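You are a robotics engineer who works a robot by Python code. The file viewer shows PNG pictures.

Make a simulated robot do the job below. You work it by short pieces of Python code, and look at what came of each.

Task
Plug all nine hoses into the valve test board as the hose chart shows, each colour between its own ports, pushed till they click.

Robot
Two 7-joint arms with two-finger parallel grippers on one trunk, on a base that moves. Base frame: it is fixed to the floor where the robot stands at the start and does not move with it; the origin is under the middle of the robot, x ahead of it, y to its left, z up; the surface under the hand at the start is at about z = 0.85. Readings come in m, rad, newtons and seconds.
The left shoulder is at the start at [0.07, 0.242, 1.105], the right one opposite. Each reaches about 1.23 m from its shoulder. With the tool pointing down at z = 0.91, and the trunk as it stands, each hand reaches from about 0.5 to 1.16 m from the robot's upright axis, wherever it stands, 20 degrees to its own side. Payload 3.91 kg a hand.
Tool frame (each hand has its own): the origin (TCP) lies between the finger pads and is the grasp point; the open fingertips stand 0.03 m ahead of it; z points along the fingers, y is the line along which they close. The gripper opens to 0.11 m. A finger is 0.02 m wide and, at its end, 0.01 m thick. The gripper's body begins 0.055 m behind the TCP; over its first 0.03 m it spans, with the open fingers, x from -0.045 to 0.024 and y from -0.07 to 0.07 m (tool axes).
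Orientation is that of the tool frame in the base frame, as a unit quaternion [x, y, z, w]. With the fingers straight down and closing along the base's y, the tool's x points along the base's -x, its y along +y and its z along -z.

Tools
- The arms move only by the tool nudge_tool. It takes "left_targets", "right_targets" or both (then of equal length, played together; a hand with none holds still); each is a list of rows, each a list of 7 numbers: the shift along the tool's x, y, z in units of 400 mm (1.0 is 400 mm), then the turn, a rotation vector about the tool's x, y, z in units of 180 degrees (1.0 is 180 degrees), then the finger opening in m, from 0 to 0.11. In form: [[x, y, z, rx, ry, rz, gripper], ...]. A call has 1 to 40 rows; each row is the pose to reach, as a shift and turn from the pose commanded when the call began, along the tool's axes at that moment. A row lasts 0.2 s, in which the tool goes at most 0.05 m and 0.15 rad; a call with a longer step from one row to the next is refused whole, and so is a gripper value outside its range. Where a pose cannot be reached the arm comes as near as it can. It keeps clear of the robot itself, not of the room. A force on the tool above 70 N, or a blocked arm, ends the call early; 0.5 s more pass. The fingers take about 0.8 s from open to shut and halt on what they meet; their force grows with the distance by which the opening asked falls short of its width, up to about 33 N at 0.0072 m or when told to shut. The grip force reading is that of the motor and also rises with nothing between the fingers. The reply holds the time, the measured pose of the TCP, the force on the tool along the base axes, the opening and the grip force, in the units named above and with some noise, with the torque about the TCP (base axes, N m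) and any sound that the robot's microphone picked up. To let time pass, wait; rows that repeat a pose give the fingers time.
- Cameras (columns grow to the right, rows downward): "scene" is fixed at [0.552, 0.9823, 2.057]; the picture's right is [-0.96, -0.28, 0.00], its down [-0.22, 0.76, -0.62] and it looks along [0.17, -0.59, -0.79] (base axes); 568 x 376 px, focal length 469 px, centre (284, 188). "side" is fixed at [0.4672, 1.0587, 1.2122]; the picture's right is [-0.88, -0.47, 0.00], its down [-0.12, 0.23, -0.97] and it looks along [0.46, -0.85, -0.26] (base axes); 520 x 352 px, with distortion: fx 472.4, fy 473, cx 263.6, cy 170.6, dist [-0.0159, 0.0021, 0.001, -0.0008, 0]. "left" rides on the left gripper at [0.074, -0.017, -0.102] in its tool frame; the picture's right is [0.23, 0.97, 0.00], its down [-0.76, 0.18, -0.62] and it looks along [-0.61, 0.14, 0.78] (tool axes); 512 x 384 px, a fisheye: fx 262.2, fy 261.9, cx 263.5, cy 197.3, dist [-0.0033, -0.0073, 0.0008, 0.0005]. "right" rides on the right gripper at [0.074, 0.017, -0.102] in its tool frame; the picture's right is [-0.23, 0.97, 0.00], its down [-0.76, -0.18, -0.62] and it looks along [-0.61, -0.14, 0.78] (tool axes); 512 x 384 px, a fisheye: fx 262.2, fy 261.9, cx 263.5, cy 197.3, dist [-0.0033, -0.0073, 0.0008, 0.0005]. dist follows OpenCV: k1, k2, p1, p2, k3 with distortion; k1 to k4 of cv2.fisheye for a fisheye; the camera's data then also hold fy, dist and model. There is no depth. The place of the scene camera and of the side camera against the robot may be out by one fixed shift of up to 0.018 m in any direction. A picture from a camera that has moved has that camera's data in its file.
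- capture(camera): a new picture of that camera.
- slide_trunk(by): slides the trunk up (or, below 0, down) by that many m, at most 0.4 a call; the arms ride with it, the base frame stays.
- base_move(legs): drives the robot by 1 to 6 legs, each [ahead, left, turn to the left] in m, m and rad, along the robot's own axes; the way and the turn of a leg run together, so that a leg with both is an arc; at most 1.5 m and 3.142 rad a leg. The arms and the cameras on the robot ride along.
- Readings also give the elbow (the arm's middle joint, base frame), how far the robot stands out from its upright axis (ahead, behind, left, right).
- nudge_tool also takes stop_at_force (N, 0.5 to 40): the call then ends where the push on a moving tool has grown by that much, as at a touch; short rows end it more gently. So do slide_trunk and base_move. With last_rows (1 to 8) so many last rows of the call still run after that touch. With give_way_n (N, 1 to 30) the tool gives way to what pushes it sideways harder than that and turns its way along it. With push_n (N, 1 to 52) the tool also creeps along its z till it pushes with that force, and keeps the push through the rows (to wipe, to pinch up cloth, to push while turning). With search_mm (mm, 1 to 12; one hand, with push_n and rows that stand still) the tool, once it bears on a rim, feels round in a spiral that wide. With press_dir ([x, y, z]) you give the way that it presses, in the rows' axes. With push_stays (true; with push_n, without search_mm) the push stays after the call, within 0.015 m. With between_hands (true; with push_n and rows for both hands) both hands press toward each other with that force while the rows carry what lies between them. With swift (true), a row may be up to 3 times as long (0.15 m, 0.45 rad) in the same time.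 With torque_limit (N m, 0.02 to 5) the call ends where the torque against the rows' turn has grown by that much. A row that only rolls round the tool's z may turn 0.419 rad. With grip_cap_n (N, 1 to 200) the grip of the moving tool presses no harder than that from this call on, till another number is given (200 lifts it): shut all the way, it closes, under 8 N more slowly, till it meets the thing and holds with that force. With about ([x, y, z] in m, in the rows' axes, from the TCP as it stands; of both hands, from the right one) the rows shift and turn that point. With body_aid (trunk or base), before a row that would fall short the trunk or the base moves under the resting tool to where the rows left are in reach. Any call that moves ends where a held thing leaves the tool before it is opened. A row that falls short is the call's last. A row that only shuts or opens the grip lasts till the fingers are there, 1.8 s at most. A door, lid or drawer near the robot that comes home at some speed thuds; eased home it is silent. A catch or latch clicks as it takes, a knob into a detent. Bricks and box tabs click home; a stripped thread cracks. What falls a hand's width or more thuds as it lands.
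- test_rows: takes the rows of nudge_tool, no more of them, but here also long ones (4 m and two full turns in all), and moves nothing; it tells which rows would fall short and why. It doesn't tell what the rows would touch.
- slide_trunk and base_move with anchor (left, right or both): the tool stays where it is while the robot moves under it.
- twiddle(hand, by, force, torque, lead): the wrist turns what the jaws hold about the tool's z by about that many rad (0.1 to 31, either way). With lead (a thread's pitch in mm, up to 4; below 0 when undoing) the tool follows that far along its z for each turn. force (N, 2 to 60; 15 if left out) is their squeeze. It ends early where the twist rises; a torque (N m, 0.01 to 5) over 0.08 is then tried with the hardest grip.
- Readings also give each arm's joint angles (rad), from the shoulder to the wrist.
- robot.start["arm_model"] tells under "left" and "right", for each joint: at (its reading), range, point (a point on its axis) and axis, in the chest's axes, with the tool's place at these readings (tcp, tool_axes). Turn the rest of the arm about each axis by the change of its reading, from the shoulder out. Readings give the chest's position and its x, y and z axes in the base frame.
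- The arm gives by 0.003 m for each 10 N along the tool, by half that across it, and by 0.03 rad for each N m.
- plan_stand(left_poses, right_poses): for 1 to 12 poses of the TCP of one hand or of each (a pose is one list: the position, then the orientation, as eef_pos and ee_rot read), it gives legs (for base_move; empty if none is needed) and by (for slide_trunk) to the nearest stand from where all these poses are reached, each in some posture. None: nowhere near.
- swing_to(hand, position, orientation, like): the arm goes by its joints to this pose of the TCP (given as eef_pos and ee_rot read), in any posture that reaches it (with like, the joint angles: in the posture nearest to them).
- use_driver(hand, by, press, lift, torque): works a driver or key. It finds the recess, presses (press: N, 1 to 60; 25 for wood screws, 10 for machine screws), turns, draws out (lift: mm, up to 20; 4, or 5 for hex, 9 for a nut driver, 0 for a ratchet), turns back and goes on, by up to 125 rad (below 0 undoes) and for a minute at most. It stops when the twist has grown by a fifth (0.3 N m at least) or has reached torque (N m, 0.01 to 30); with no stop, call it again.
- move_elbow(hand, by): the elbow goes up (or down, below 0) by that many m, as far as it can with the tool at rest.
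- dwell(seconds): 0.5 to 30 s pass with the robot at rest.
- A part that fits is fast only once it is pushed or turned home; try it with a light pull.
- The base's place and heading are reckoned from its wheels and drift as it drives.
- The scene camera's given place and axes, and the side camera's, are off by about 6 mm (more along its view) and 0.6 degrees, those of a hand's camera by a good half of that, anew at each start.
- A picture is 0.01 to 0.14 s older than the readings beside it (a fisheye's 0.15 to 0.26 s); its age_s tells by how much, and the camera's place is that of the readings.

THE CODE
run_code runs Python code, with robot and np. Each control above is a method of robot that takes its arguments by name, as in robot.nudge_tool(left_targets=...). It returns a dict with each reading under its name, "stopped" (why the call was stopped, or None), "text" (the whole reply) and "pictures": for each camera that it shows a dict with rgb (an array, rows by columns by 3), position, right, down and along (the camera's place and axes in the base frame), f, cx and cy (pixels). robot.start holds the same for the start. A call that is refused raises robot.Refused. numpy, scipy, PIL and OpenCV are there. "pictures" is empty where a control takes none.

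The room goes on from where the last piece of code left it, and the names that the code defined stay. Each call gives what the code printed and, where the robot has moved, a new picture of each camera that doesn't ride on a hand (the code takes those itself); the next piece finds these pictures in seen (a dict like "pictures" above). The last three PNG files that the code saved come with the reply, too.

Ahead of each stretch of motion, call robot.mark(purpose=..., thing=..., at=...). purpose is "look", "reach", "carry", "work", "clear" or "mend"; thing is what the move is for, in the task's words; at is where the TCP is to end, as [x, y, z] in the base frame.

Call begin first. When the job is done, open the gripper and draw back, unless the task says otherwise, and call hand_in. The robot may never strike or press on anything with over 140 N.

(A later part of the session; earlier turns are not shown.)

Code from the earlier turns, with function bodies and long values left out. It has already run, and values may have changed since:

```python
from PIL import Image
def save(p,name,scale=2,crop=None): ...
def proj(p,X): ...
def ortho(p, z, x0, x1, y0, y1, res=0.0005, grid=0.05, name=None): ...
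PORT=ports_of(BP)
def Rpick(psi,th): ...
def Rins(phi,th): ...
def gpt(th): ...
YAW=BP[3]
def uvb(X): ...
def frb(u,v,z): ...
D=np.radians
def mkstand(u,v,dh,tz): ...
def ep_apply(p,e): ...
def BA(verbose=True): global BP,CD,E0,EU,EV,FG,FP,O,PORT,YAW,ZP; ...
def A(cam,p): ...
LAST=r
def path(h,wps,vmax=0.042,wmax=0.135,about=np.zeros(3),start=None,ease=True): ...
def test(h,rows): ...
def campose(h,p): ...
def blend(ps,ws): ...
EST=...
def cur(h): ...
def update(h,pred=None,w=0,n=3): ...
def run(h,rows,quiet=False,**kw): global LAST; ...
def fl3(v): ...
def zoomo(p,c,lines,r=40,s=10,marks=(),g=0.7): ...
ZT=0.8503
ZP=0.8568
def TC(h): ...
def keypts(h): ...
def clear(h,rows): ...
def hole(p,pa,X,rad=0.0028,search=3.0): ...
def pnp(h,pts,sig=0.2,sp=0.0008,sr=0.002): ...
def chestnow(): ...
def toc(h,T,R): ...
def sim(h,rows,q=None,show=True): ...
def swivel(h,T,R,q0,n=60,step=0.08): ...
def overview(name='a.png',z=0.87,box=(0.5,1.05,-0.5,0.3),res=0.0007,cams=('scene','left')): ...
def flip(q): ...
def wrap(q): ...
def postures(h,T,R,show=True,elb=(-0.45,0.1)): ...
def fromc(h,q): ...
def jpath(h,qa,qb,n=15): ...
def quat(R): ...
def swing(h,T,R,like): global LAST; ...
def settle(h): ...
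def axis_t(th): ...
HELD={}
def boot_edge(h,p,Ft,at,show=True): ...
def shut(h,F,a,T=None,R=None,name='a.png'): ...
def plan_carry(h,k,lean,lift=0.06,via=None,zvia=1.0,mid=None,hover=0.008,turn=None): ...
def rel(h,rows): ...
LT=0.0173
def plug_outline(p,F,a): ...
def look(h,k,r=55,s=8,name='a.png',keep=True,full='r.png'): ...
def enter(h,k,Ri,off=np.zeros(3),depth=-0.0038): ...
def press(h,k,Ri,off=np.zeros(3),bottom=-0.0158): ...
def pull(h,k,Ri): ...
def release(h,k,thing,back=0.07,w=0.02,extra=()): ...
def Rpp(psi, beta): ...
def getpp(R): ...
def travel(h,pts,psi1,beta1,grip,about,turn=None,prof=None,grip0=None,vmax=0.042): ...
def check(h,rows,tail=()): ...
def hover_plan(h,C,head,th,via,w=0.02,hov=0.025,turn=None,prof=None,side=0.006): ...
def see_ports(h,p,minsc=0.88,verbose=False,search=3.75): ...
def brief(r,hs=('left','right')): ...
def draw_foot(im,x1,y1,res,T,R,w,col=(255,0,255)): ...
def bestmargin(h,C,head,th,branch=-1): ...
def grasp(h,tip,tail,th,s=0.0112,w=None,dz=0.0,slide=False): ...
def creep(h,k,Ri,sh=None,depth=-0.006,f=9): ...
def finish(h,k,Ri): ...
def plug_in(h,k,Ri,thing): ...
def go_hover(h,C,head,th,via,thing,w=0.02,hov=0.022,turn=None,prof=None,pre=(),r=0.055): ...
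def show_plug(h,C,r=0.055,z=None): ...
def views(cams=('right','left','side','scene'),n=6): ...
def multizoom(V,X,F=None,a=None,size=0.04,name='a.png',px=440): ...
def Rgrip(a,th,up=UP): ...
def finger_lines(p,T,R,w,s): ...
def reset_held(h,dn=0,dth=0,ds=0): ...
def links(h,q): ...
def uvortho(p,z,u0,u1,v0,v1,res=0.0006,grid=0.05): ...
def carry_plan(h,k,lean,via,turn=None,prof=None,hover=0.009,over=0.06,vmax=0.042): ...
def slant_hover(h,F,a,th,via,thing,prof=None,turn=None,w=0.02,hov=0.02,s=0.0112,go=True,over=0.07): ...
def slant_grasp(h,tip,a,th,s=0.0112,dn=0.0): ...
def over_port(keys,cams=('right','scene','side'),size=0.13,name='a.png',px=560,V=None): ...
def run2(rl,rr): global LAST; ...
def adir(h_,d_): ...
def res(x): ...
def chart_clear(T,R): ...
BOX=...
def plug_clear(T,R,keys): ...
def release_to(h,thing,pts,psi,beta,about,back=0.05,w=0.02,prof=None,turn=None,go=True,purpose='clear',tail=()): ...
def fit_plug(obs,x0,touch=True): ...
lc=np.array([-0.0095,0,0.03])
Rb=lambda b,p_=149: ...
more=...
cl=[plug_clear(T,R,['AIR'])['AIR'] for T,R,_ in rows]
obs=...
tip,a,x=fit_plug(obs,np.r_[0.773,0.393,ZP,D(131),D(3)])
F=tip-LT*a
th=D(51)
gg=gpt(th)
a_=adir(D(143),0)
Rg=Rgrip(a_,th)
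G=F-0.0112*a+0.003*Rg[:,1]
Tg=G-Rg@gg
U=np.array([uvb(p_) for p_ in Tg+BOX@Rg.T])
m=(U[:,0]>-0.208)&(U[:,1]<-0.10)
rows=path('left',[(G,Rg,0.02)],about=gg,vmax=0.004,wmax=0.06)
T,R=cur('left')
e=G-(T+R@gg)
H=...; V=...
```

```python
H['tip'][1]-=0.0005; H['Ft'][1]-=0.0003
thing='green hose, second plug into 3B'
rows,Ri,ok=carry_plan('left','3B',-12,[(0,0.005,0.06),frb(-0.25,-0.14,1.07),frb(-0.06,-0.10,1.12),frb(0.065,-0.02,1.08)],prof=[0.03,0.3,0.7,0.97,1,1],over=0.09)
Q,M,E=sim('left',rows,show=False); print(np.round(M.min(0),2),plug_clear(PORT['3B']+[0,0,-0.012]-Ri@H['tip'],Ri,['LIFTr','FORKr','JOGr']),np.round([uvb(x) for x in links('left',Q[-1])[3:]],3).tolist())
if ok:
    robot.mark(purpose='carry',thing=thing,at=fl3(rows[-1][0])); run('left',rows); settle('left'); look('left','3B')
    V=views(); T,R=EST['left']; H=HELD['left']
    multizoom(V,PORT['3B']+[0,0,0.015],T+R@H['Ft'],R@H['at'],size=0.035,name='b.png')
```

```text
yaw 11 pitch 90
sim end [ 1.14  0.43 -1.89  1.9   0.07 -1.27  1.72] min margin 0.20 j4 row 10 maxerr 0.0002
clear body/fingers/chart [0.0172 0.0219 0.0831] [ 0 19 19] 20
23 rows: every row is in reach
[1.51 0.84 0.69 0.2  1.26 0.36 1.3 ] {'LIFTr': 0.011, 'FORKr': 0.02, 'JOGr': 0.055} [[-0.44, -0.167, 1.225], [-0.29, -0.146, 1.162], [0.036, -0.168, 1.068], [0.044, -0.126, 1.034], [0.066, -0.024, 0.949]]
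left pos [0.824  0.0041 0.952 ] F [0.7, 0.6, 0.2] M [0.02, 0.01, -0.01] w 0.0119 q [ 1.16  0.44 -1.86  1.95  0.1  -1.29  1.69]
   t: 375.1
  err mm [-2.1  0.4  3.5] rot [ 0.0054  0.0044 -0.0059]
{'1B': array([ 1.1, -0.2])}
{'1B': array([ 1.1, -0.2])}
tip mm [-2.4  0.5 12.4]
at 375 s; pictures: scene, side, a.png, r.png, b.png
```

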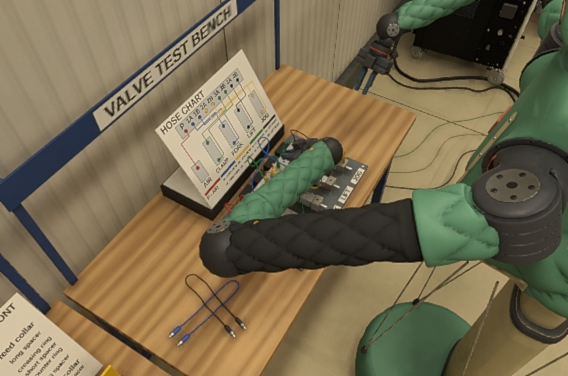

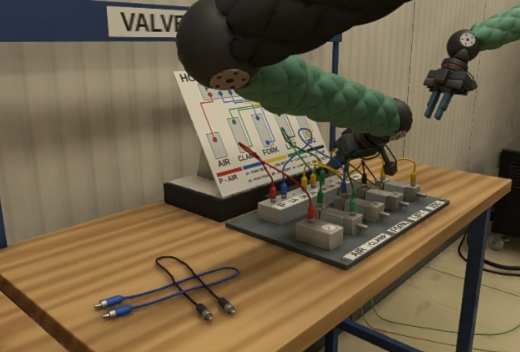

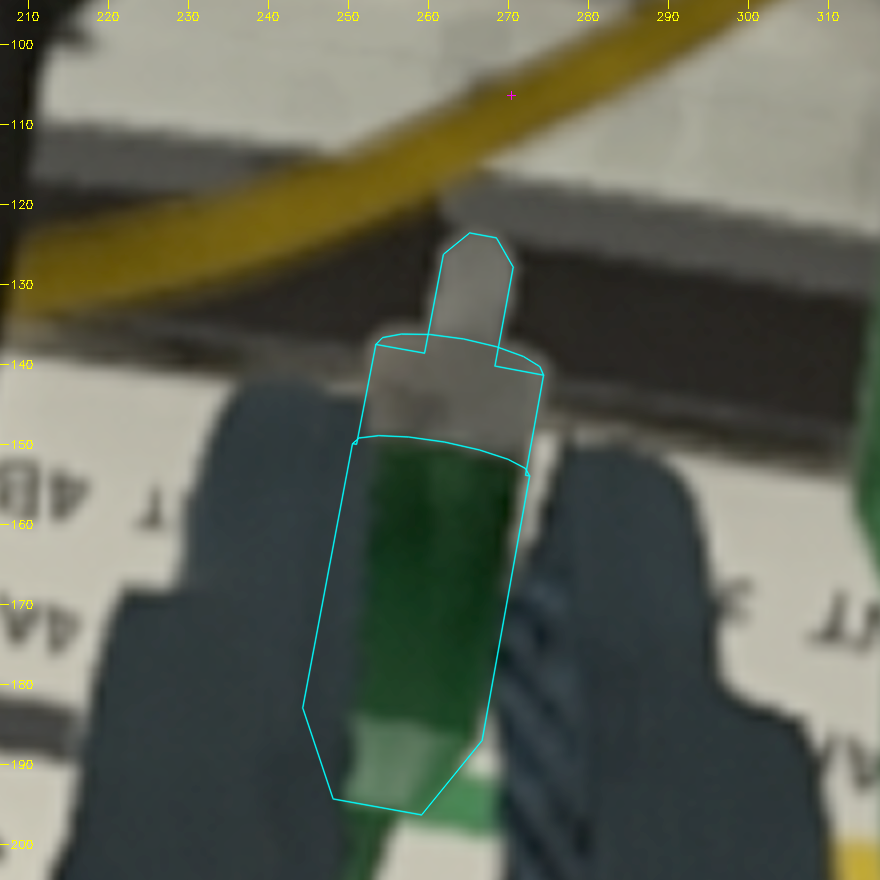

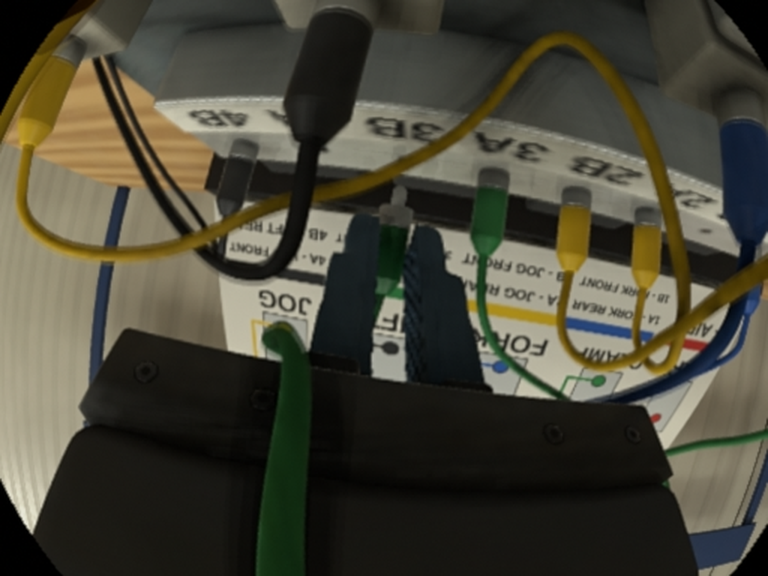

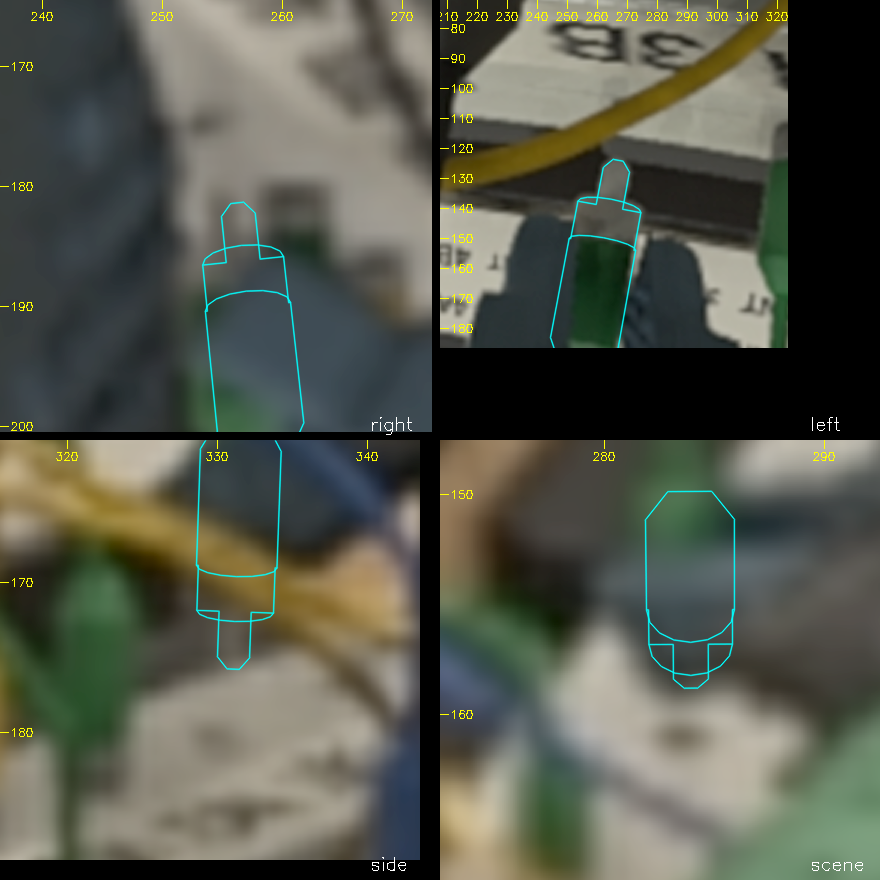

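```python
r=plug_in('left','3B',Ri,thing); print(r)
V=views(n=6); T,R=cur('left'); multizoom(V,T-0.06*R[:,2],size=0.16,name='b.png',px=620); save(V['left'],'r.png',1.5)
```

```text
left pos [0.8285 0.0026 0.9389] F [-0.5, -0.3, 2.1] M [-0.01, 0.01, -0.01] w 0.0119 q [ 1.13  0.44 -1.86  1.92  0.07 -1.28  1.7 ]
   t: 377.2 ; stopped in row 7 (left hand): the force on the tool changed by as much as was asked; the commanded pose now lies on the row's line, as far along as the tool got
  err mm [ 2.6 -0.3  3. ] rot [ 0.0012 -0.0132  0.0041]
{'1B': array([ 0.3, -0.3])}
tip mm [ 3.2 -0.2 -0.5]
NOT IN HOLE
False
at 377 s; pictures: scene, side, a.png, b.png, r.png
```

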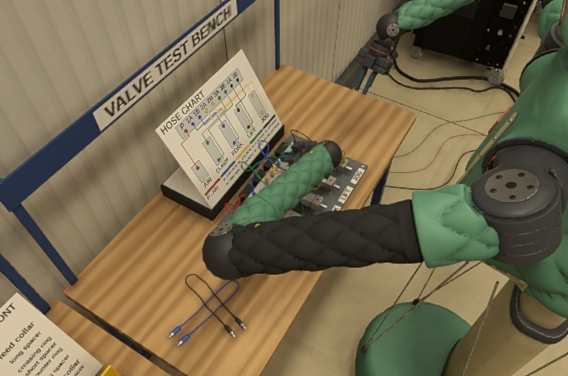

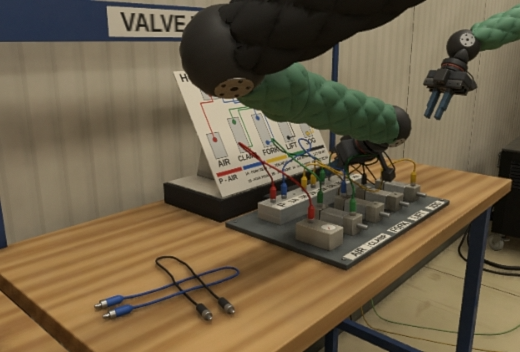

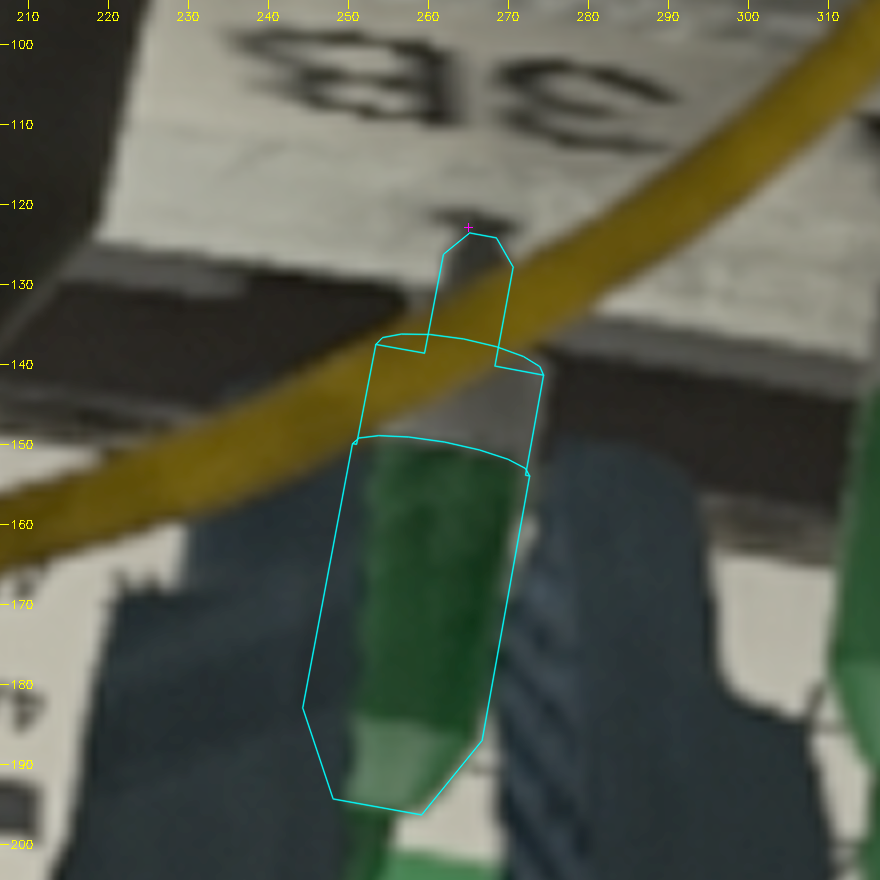

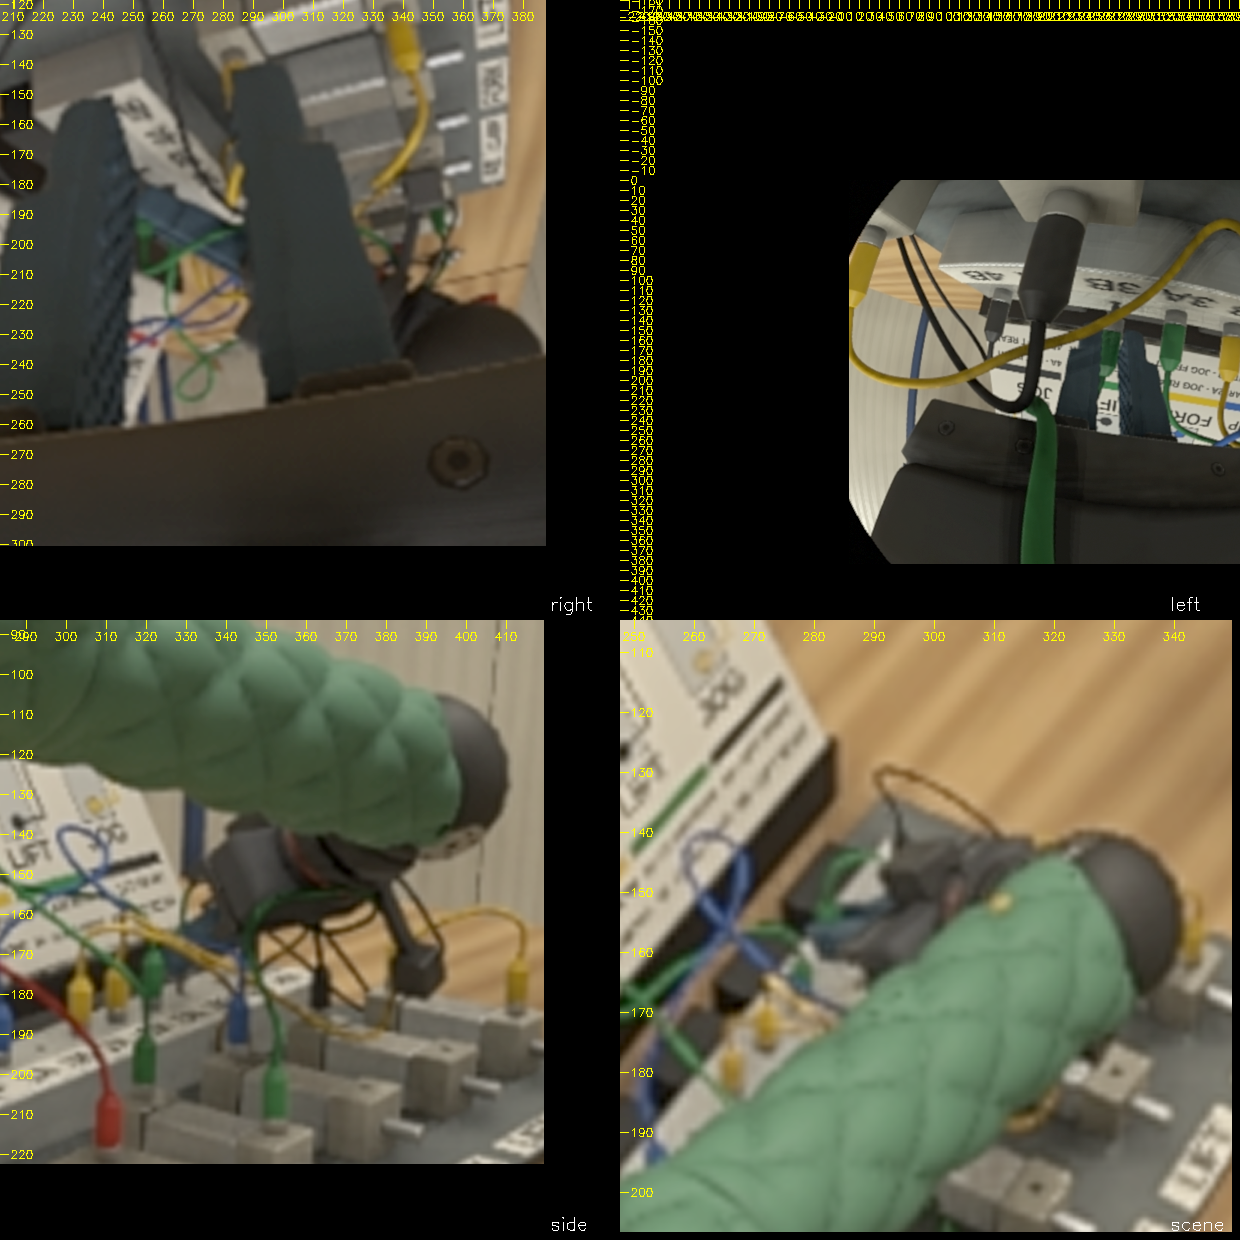

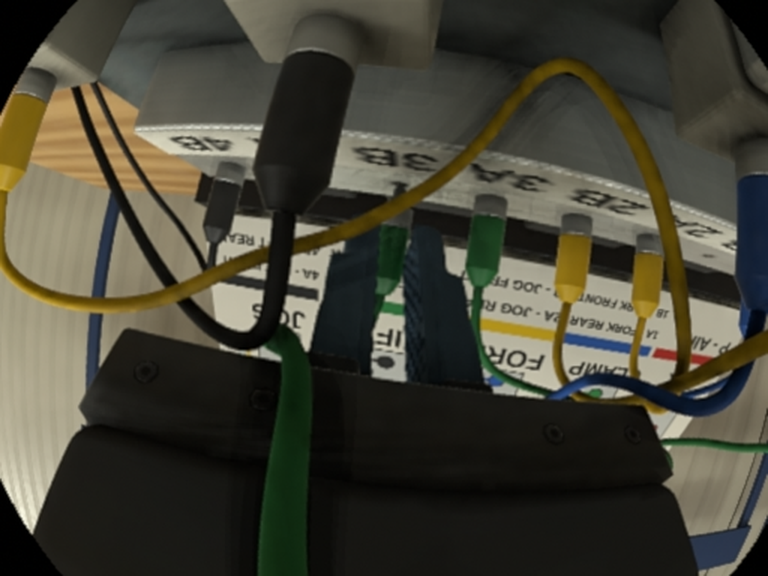

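```python
V=views(n=10); T,R=EST['left']; H=HELD['left']
multizoom(V,PORT['3B']+[0,0,0.006],T+R@H['Ft'],R@H['at'],size=0.02,name='b.png')
print({c:(np.round(proj(V[c],PORT['3B']),1),np.round(proj(V[c],T+R@H['tip']),1)) for c in V})
```

```text
{'right': (array([254.4, 175.7]), array([253. , 175.9])), 'left': (array([265.1, 122.9]), array([266.6, 123.9])), 'side': (array([330.1, 180.4]), array([328.9, 180.4])), 'scene': (array([283.3, 161. ]), array([282.4, 160.8]))}
at 377 s; pictures: b.png
```

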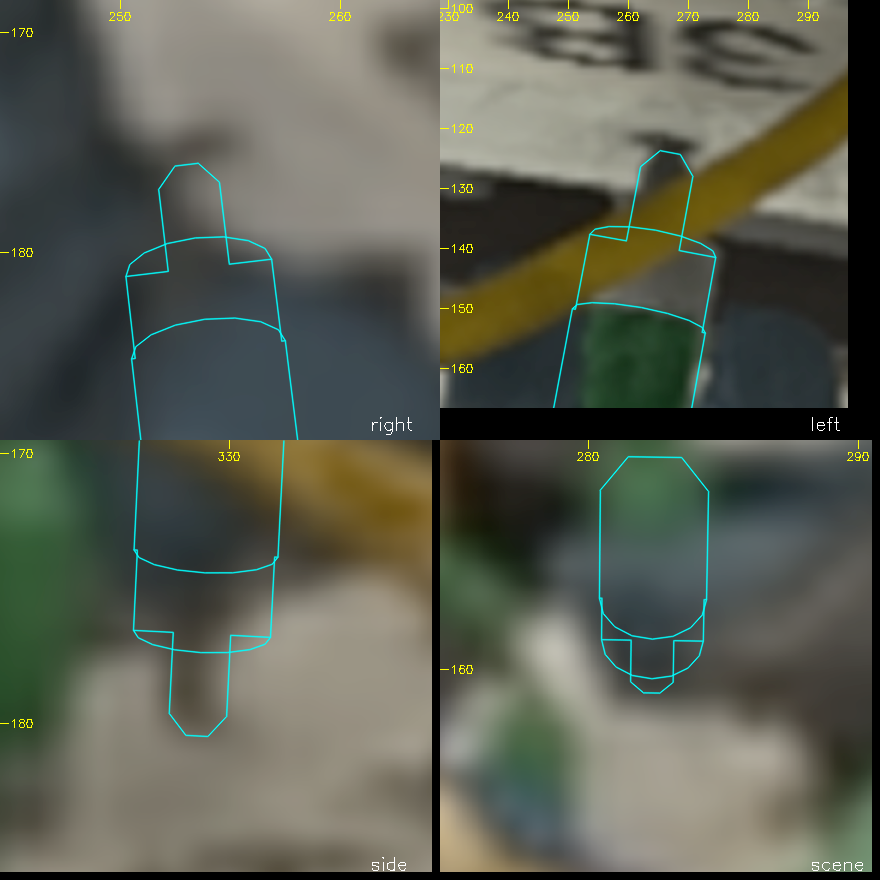

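```python
def reenter(h,k,Ri,depth=-0.0038):
    H=HELD[h]; X=PORT[k]; T,R=cur(h); p=T+R@H['tip']
    P=[np.r_[(2*p[:2]+X[:2])/3,X[2]+0.001]]+[X+[0,0,z] for z in (0.001,0,-0.0013,-0.0026,depth)]
    run(h,[(P_-Ri@H['tip'],Ri,0) for P_ in P],stop_at_force=7)
    F=np.array(LAST[h+'_ft_force']); T,R=look(h,k,full=None); z=(T+R@H['tip']-X)[2]
    return z<-0.0018
if reenter('left','3B',Ri): r=finish('left','3B',Ri); print(r)
```

```text
left pos [0.8259 0.0034 0.9379] F [2.3, -1.7, 4.2] M [-0.03, -0.15, 0.02] w 0.0119 q [ 1.13  0.44 -1.86  1.92  0.08 -1.28  1.7 ]
   t: 378.6
  err mm [-0.4  0.   2.3] rot [-0.0049  0.0052  0.0026]
{'1B': array([ 0.6, -0.4])}
tip mm [-0.2 -0.  -3. ]
left pos [0.8249 0.0027 0.9297] F [1.8, 1.7, 17.5] M [-0.06, -0.4, 0.06] w 0.0119 q [ 1.11  0.44 -1.86  1.91  0.05 -1.27  1.7 ]
   t: 380.2 ; heard: snap
  err mm [-1.8  1.   6.2] rot [-0.0109 -0.0058  0.0046]
{'1B': array([ 1.6, -0.2])}
tip mm [-1.2  0.3 -9.4]
left pos [0.8265 0.0019 0.9301] F [-2.2, -1.3, -2.8] M [0.03, 0.14, -0.03] w 0.0119 q [ 1.13  0.44 -1.86  1.92  0.08 -1.26  1.7 ]
   t: 381.1
  err mm [-0.6  0.3 -2.4] rot [-0.0022  0.0157  0.0008]
{'1B': array([0.8, 0.3])}
tip mm [-1.  -0.2 -9.5]
HOLDS 3B
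True
at 381 s; pictures: scene, side, a.png
```

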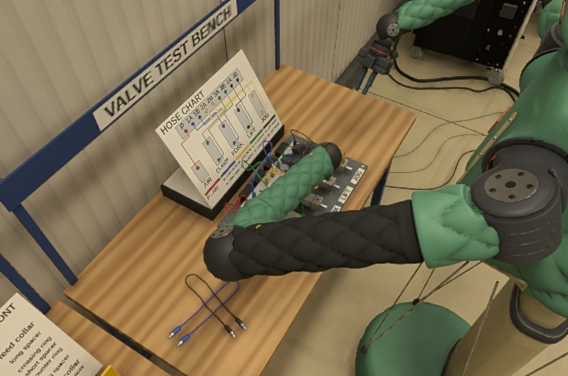

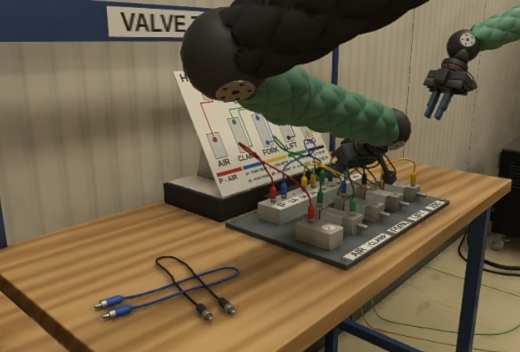

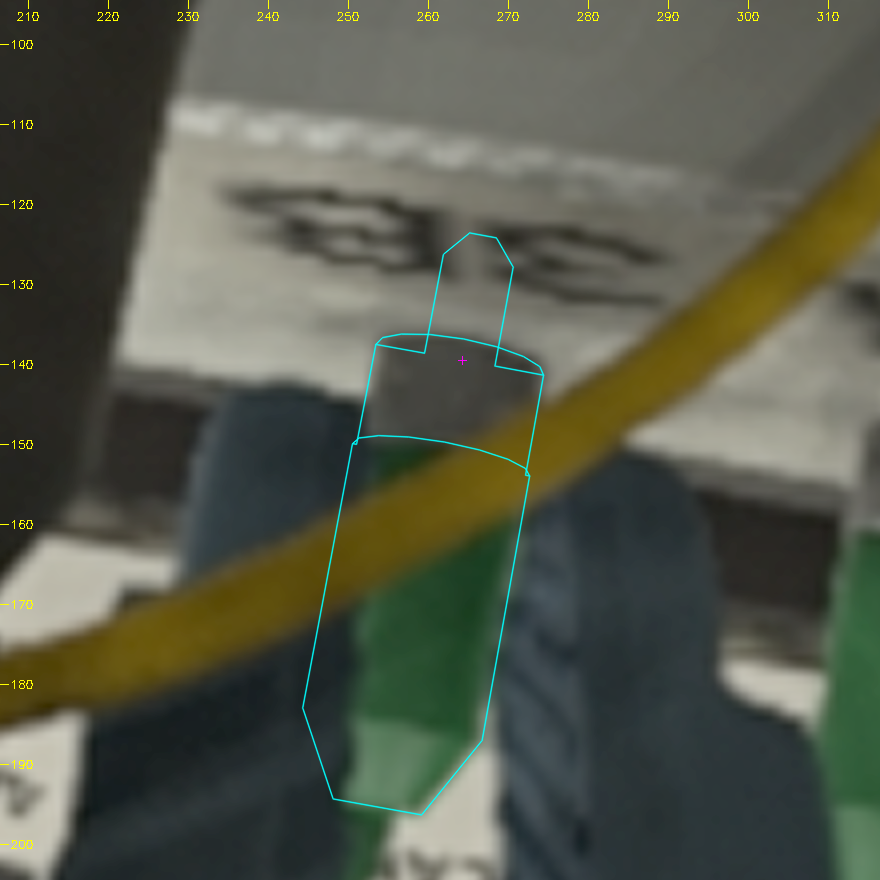

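```python
release('left','3B',thing,back=0.09)
V=views(n=6); T,R=cur('left'); multizoom({c:V[c] for c in ('side','scene')},T-0.0*R[:,2],size=0.2,name='b.png',px=720); save(V['left'],'r.png',1.5)
Image.fromarray(np.hstack([ortho(V[c],ZP,0.76,1.03,0.40,0.66,res=0.0004) for c in ('scene','side')])).save('a.png')
```

```text
left pos [0.7671 0.0343 0.9876] F [0.6, -0.4, -0.2] M [0.0, -0.01, -0.01] w 0.0195 q [ 1.14  0.48 -1.86  2.11  0.08 -1.42  1.7 ]
   t: 382.9
  err mm [2.6 0.6 0.6] rot [ 0.0031 -0.0074  0.0001]
{'1B': array([1.2, 0. ])}
at 383 s; pictures: scene, side, b.png, r.png, a.png
```

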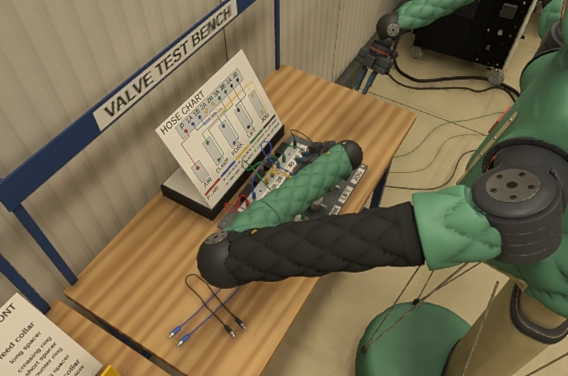

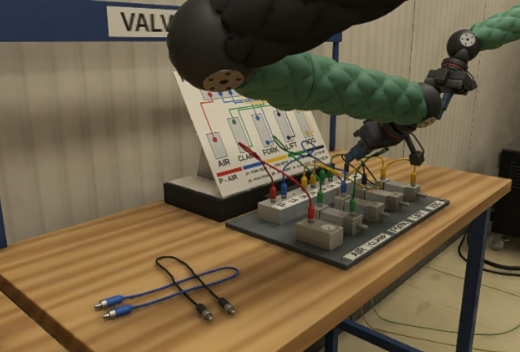

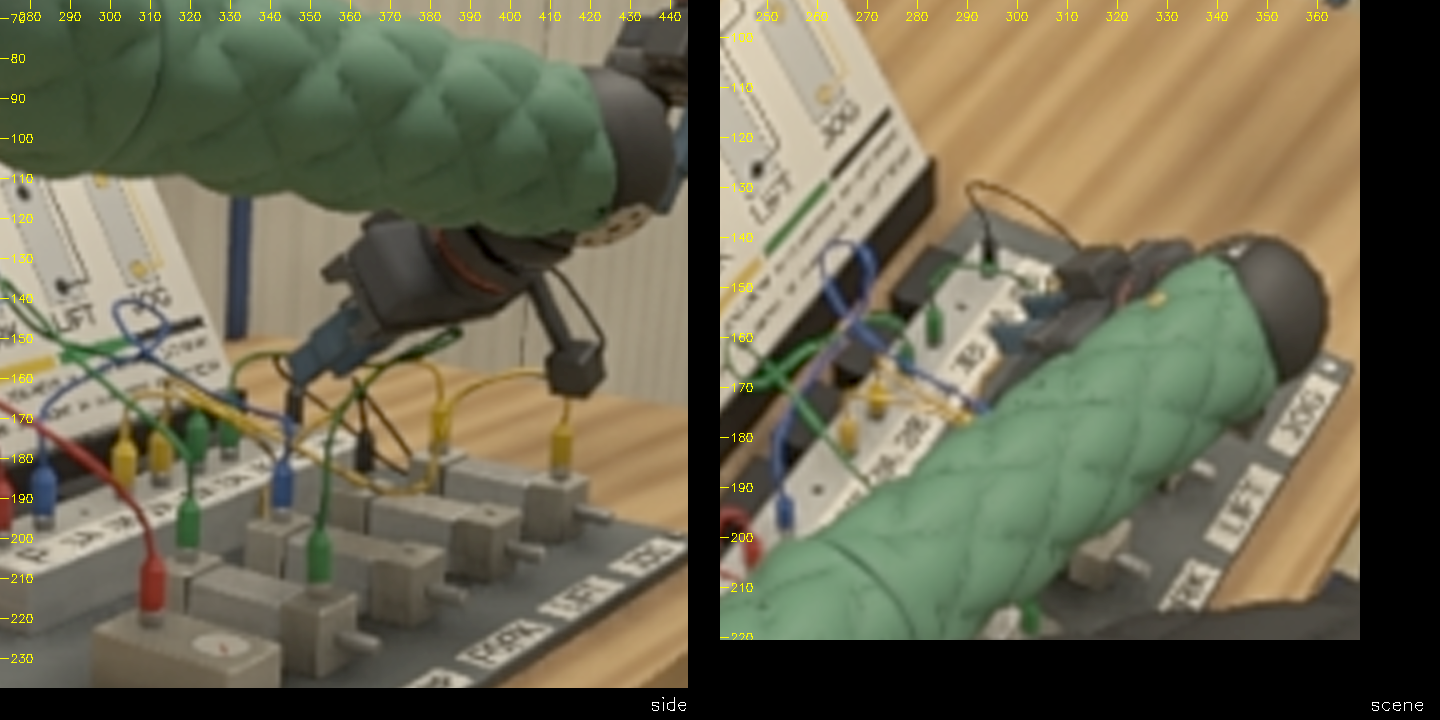

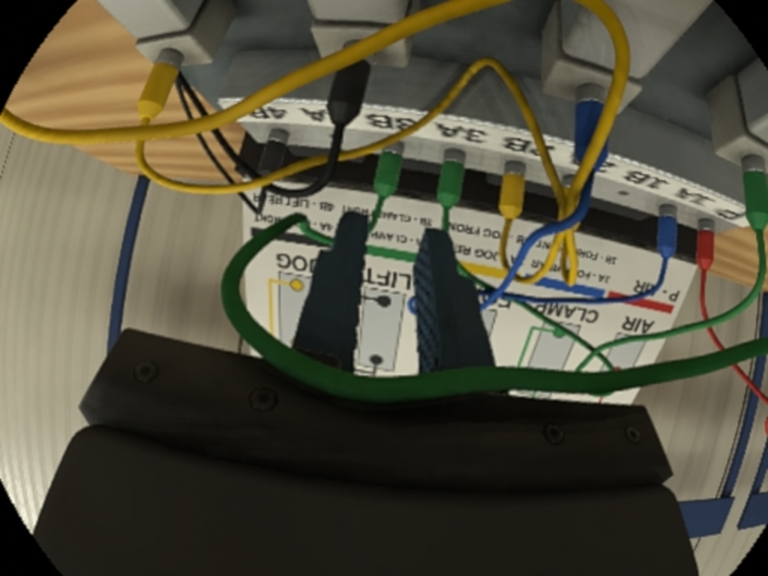

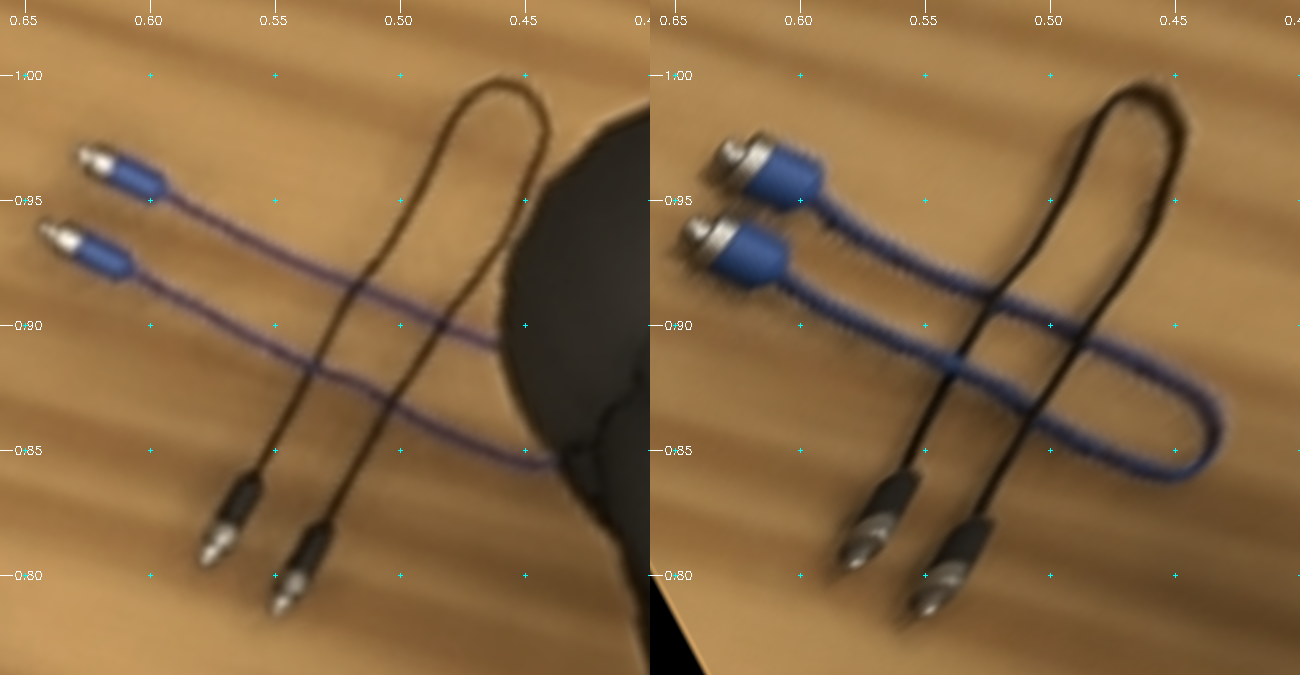

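```python
thing='black hose 4A-LIFT front, first plug'
th=D(44); gg=gpt(th); T,R=cur('left'); p0=T+R@gg; print(uvb(p0))
via=[p0+[0,0,0.075],frb(-0.15,-0.10,1.10),frb(-0.38,-0.15,1.05)]
rows,ok,at_=hover_plan('left',(0.812,0.533),148,th,via,prof=[(0,0.08),(0.4,0.5),0.95,1,1],hov=0.022)
Q,M,E=sim('left',rows,show=False); print(np.round(M.min(0),2),np.round([uvb(x) for x in links('left',Q[-1])[3:]],3).tolist())
if ok and M.min()>0.04: go_hover('left',(0.812,0.533),148,th,via,thing,prof=[(0,0.08),(0.4,0.5),0.95,1,1])
```

```text
[ 0.0558 -0.0664  0.975 ]
yaw -6 pitch -96
sim end [ 1.19  0.97 -1.89  1.66  1.6  -1.69  0.42] min margin 0.16 j6 row 14 maxerr 0.0001
clear body/fingers/chart [0.0573 0.0234 0.1693] [19 19  0] 20
21 rows: every row is in reach
[1.55 0.89 0.68 0.28 1.12 0.16 1.32] [[-0.678, -0.326, 1.315], [-0.608, -0.214, 1.218], [-0.398, -0.021, 1.034], [-0.41, -0.059, 0.995], [-0.44, -0.151, 0.901]]
yaw -6 pitch -96
sim end [ 1.19  0.97 -1.89  1.66  1.6  -1.69  0.42] min margin 0.16 j6 row 14 maxerr 0.0001
clear body/fingers/chart [0.0573 0.0234 0.1693] [19 19  0] 20
21 rows: every row is in reach
left pos [0.8239 0.5243 0.9008] F [-0.1, 0.1, 0.4] M [-0.02, 0.0, 0.01] w 0.0195 q [ 1.2   1.   -1.87  1.7   1.61 -1.72  0.44]
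   t: 387.4
  err mm [-1.4 -0.  -1. ] rot [-0.0036 -0.0018  0.0014]
{}
at 387 s; pictures: scene, side, a.png, r.png
```

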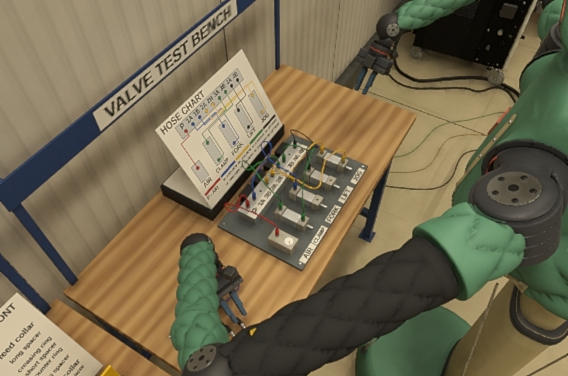

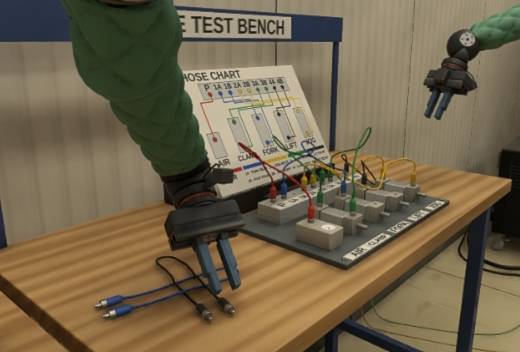

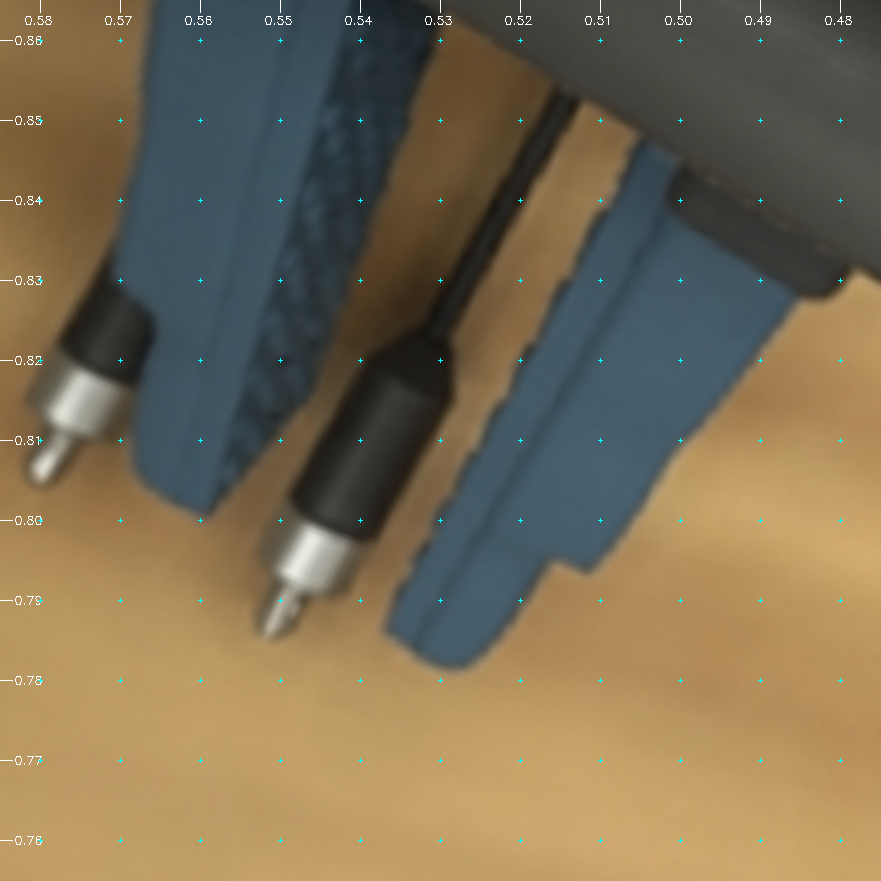

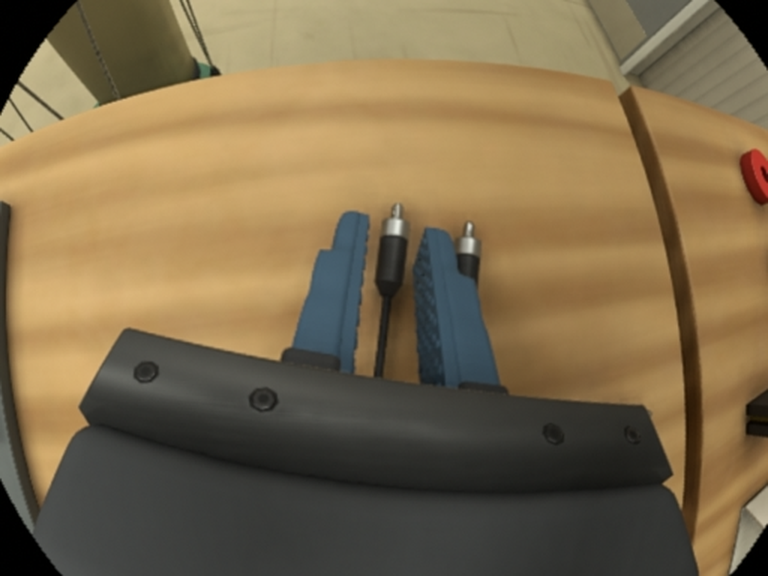

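```python
H=grasp('left',(0.785,0.5516),(0.8231,0.5306),th); print(H)
def seq(h,wl,about,grip=0,vmax=0.042):
    """wl: (point, psi deg, beta deg)"""
    T,R=cur(h); p0_,b0=getpp(R); p0_=D(wl[0][1])+wrap(p0_-D(wl[0][1])); prev=(T+R@about,p0_,b0); wps=[]
    for P,ps,be in wl:
        P=np.array(P,float); ps=D(ps); be=D(be); m=max(1,int(np.ceil(max(abs(ps-prev[1]),abs(be-prev[2]))/0.8)))
        for j in range(1,m+1): s=j/m; wps.append((prev[0]+(P-prev[0])*s,Rpick(prev[1]+(ps-prev[1])*s,prev[2]+(be-prev[2])*s),grip))
        prev=(P,ps,be)
    return path(h,wps,about=about,vmax=vmax)
if H:
    T,R=cur('left'); p0=T+R@H['tip']; bI=np.degrees(H['th'])+90; lean=-12; pI=np.degrees(YAW)+180+lean; Ri=Rins(YAW+D(lean),H['th']); X=PORT['4A']
    wl1=[(p0+[0,0,0.04],150,46),(frb(-0.44,-0.14,1.10),145,62),(frb(-0.44,-0.15,1.33),135,80)]
    wl2=[(frb(-0.32,-0.15,1.42),125,85),(frb(0.10,-0.13,1.43),100,85),(frb(0.28,-0.02,1.36),90,82),(frb(0.28,0.0,1.20),90,82),(frb(0.23,0.0,1.09),110,100),(X+[0,0,0.11],pI,bI),(X+[0,0,0.009],pI,bI)]
    rows=seq('left',wl1+wl2,H['tip']); Q,M,E=sim('left',rows); clear('left',rows); print(np.round(M.min(0),2),M.argmin(0))
    print(test('left',rows[::2]))
    RL=links('right',LAST['right_joint angles']); print(np.round([uvb(x) for x in RL[3:]],2).tolist())
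    for i in range(20,len(rows),4): print(np.round([uvb(x) for x in links('left',Q[i])[3:]],2).tolist())
```

```text
len 0.04350413773424319 head 151.13727656171784
left pos [0.8228 0.5302 0.8789] F [-0.1, 0.4, -0.6] M [-0.03, -0.01, 0.02] w 0.0195 q [ 1.17  0.99 -1.86  1.66  1.62 -1.69  0.45]
   t: 388.6
  err mm [-0.9 -0.2  0.2] rot [-0.0009  0.0007 -0.0017]
{}
left to go mm [ 0.3  0.1 -0.1]
left pos [0.8233 0.5304 0.879 ] F [0.3, 0.8, 0.0] M [-0.04, 0.0, 0.0] w 0.0117 q [ 1.17  0.99 -1.86  1.66  1.62 -1.69  0.44]
   t: 389.2
  err mm [-0.   0.1 -0. ] rot [ 0.0008  0.0018 -0.0005]
{}
ds 0.0009 axis over low corner 0.0061 edge ahead of low corner 0.0118
{'Ft': array([0.0031, 0.    , 0.0343]), 'at': array([0.6941, 0.    , 0.7198]), 'th': np.float64(0.7672304113295177), 'tip': array([0.0151, 0.    , 0.0467])}
sim end [ 1.21  0.35 -1.88  1.88  0.29 -1.28  1.68] min margin 0.07 j6 row 14 maxerr 0.0002
clear body/fingers/chart [0.0559 0.0212 0.0817] [49  0 49] 50
[1.12 0.31 0.69 0.33 0.88 0.07 1.32] [24 35 49 17 20 14 49]
25 rows: every row is in reach
every row is in reach
[[0.76, -0.5, 1.43], [0.69, -0.37, 1.36], [0.48, -0.15, 1.22], [0.45, -0.14, 1.17], [0.38, -0.13, 1.06]]
[[-0.58, -0.22, 1.56], [-0.43, -0.16, 1.6], [-0.1, -0.13, 1.66], [-0.11, -0.13, 1.61], [-0.12, -0.14, 1.47]]
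[[-0.43, -0.13, 1.58], [-0.27, -0.11, 1.62], [0.07, -0.13, 1.66], [0.06, -0.13, 1.61], [0.05, -0.13, 1.48]]
[[-0.27, -0.1, 1.58], [-0.11, -0.07, 1.61], [0.23, -0.08, 1.65], [0.22, -0.08, 1.6], [0.21, -0.08, 1.46]]
[[-0.16, -0.1, 1.53], [-0.01, -0.04, 1.54], [0.33, -0.0, 1.56], [0.32, -0.0, 1.5], [0.3, -0.01, 1.37]]
[[-0.19, -0.09, 1.44], [-0.04, -0.03, 1.43], [0.3, 0.01, 1.4], [0.3, 0.01, 1.35], [0.29, 0.01, 1.21]]
[[-0.32, -0.09, 1.39], [-0.17, -0.05, 1.35], [0.17, -0.04, 1.3], [0.18, -0.03, 1.25], [0.2, -0.0, 1.12]]
[[-0.41, -0.12, 1.34], [-0.25, -0.09, 1.3], [0.08, -0.12, 1.23], [0.09, -0.09, 1.19], [0.12, -0.01, 1.08]]
[[-0.4, -0.14, 1.25], [-0.25, -0.12, 1.19], [0.08, -0.15, 1.1], [0.08, -0.11, 1.06], [0.1, -0.02, 0.96]]
at 389 s; pictures: scene, side, b.png, a.png
```

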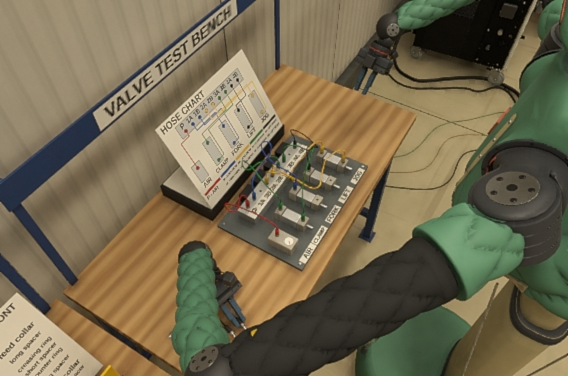

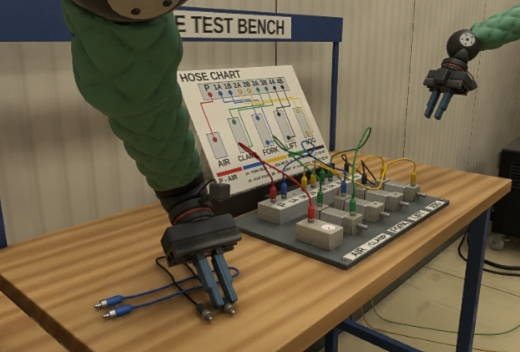

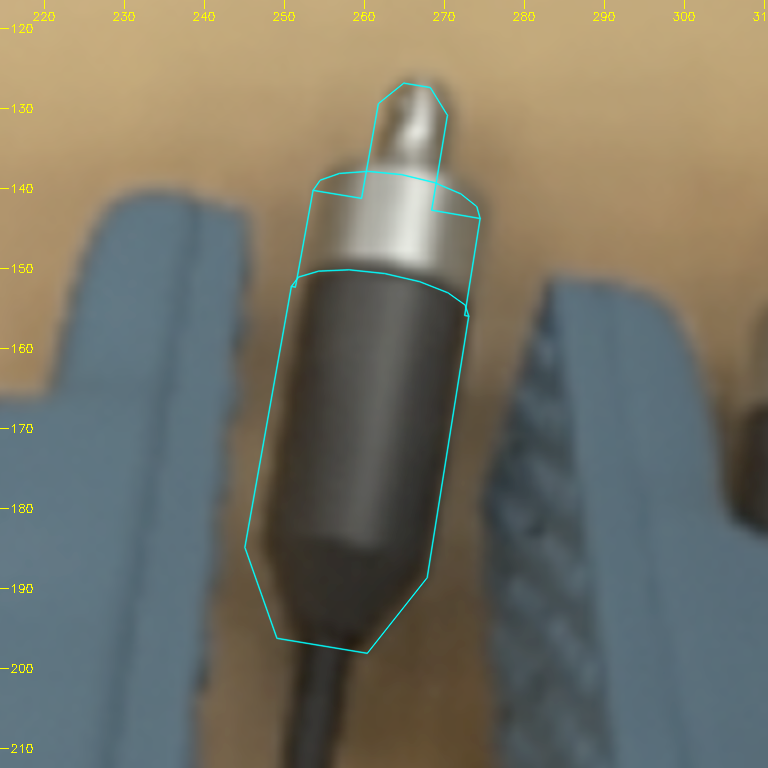

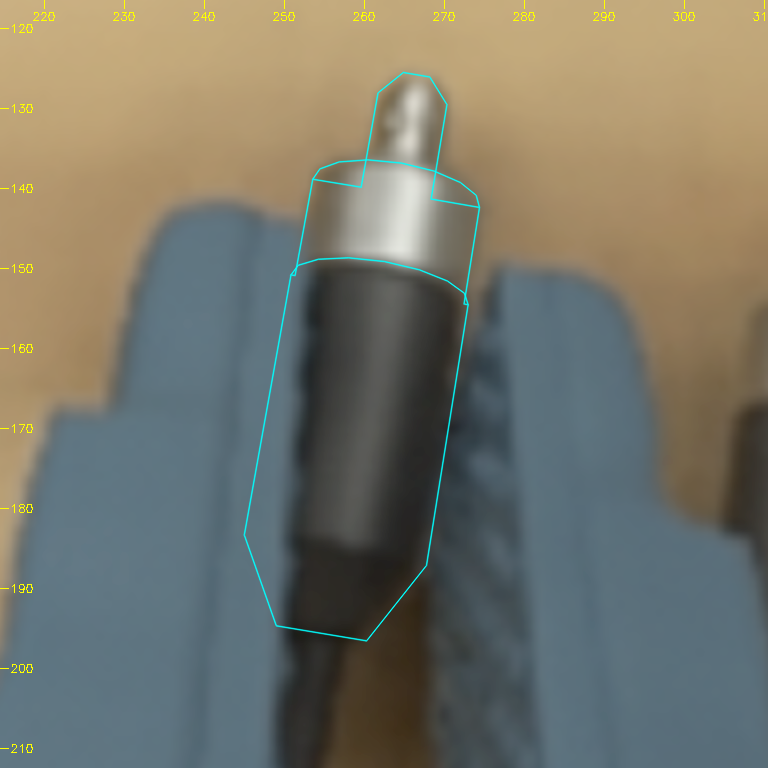

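```python
thing='black hose, first plug into 4A'
wl1=[(p0+[0,0,0.04],150,46),(frb(-0.44,-0.12,1.10),146,60),(frb(-0.45,-0.14,1.33),135,80)]
rows=seq('left',wl1,H['tip']); ok=check('left',rows)
if ok:
    robot.mark(purpose='carry',thing=thing,at=fl3(rows[-1][0])); run('left',rows); settle('left')
    V=views(n=1); save(V['side'],'b.png',2); save(V['scene'],'a.png',2.2); save(V['left'],'r.png',1.5)
```

```text
sim end [ 1.72  1.31 -1.48  2.12  1.78 -1.91  0.31] min margin 0.10 j6 row 13 maxerr 0.0002
clear body/fingers/chart [0.0559 0.0207 0.7682] [0 0 0] 14
14 rows: every row is in reach
left pos [0.8526 0.5175 1.3723] F [-0.3, 0.0, 0.1] M [0.02, 0.01, -0.01] w 0.0117 q [ 1.72  1.31 -1.48  2.13  1.78 -1.91  0.3 ]
   t: 393.2
  err mm [-2.6  1.6 -0.5] rot [ 0.0006 -0.0005 -0.0062]
{'1B': array([ 0.1, -0.1]), 'FORKf': array([ 0.2, -0.2]), 'LIFTf': array([ 0.2, -0.3])}
pnp n 3 d mm [-0.  -0.1  0.1] rot [-0.0008  0.0004  0.0007] rms 0.06 max 0.11
at 394 s; pictures: scene, side, b.png, a.png, r.png
```

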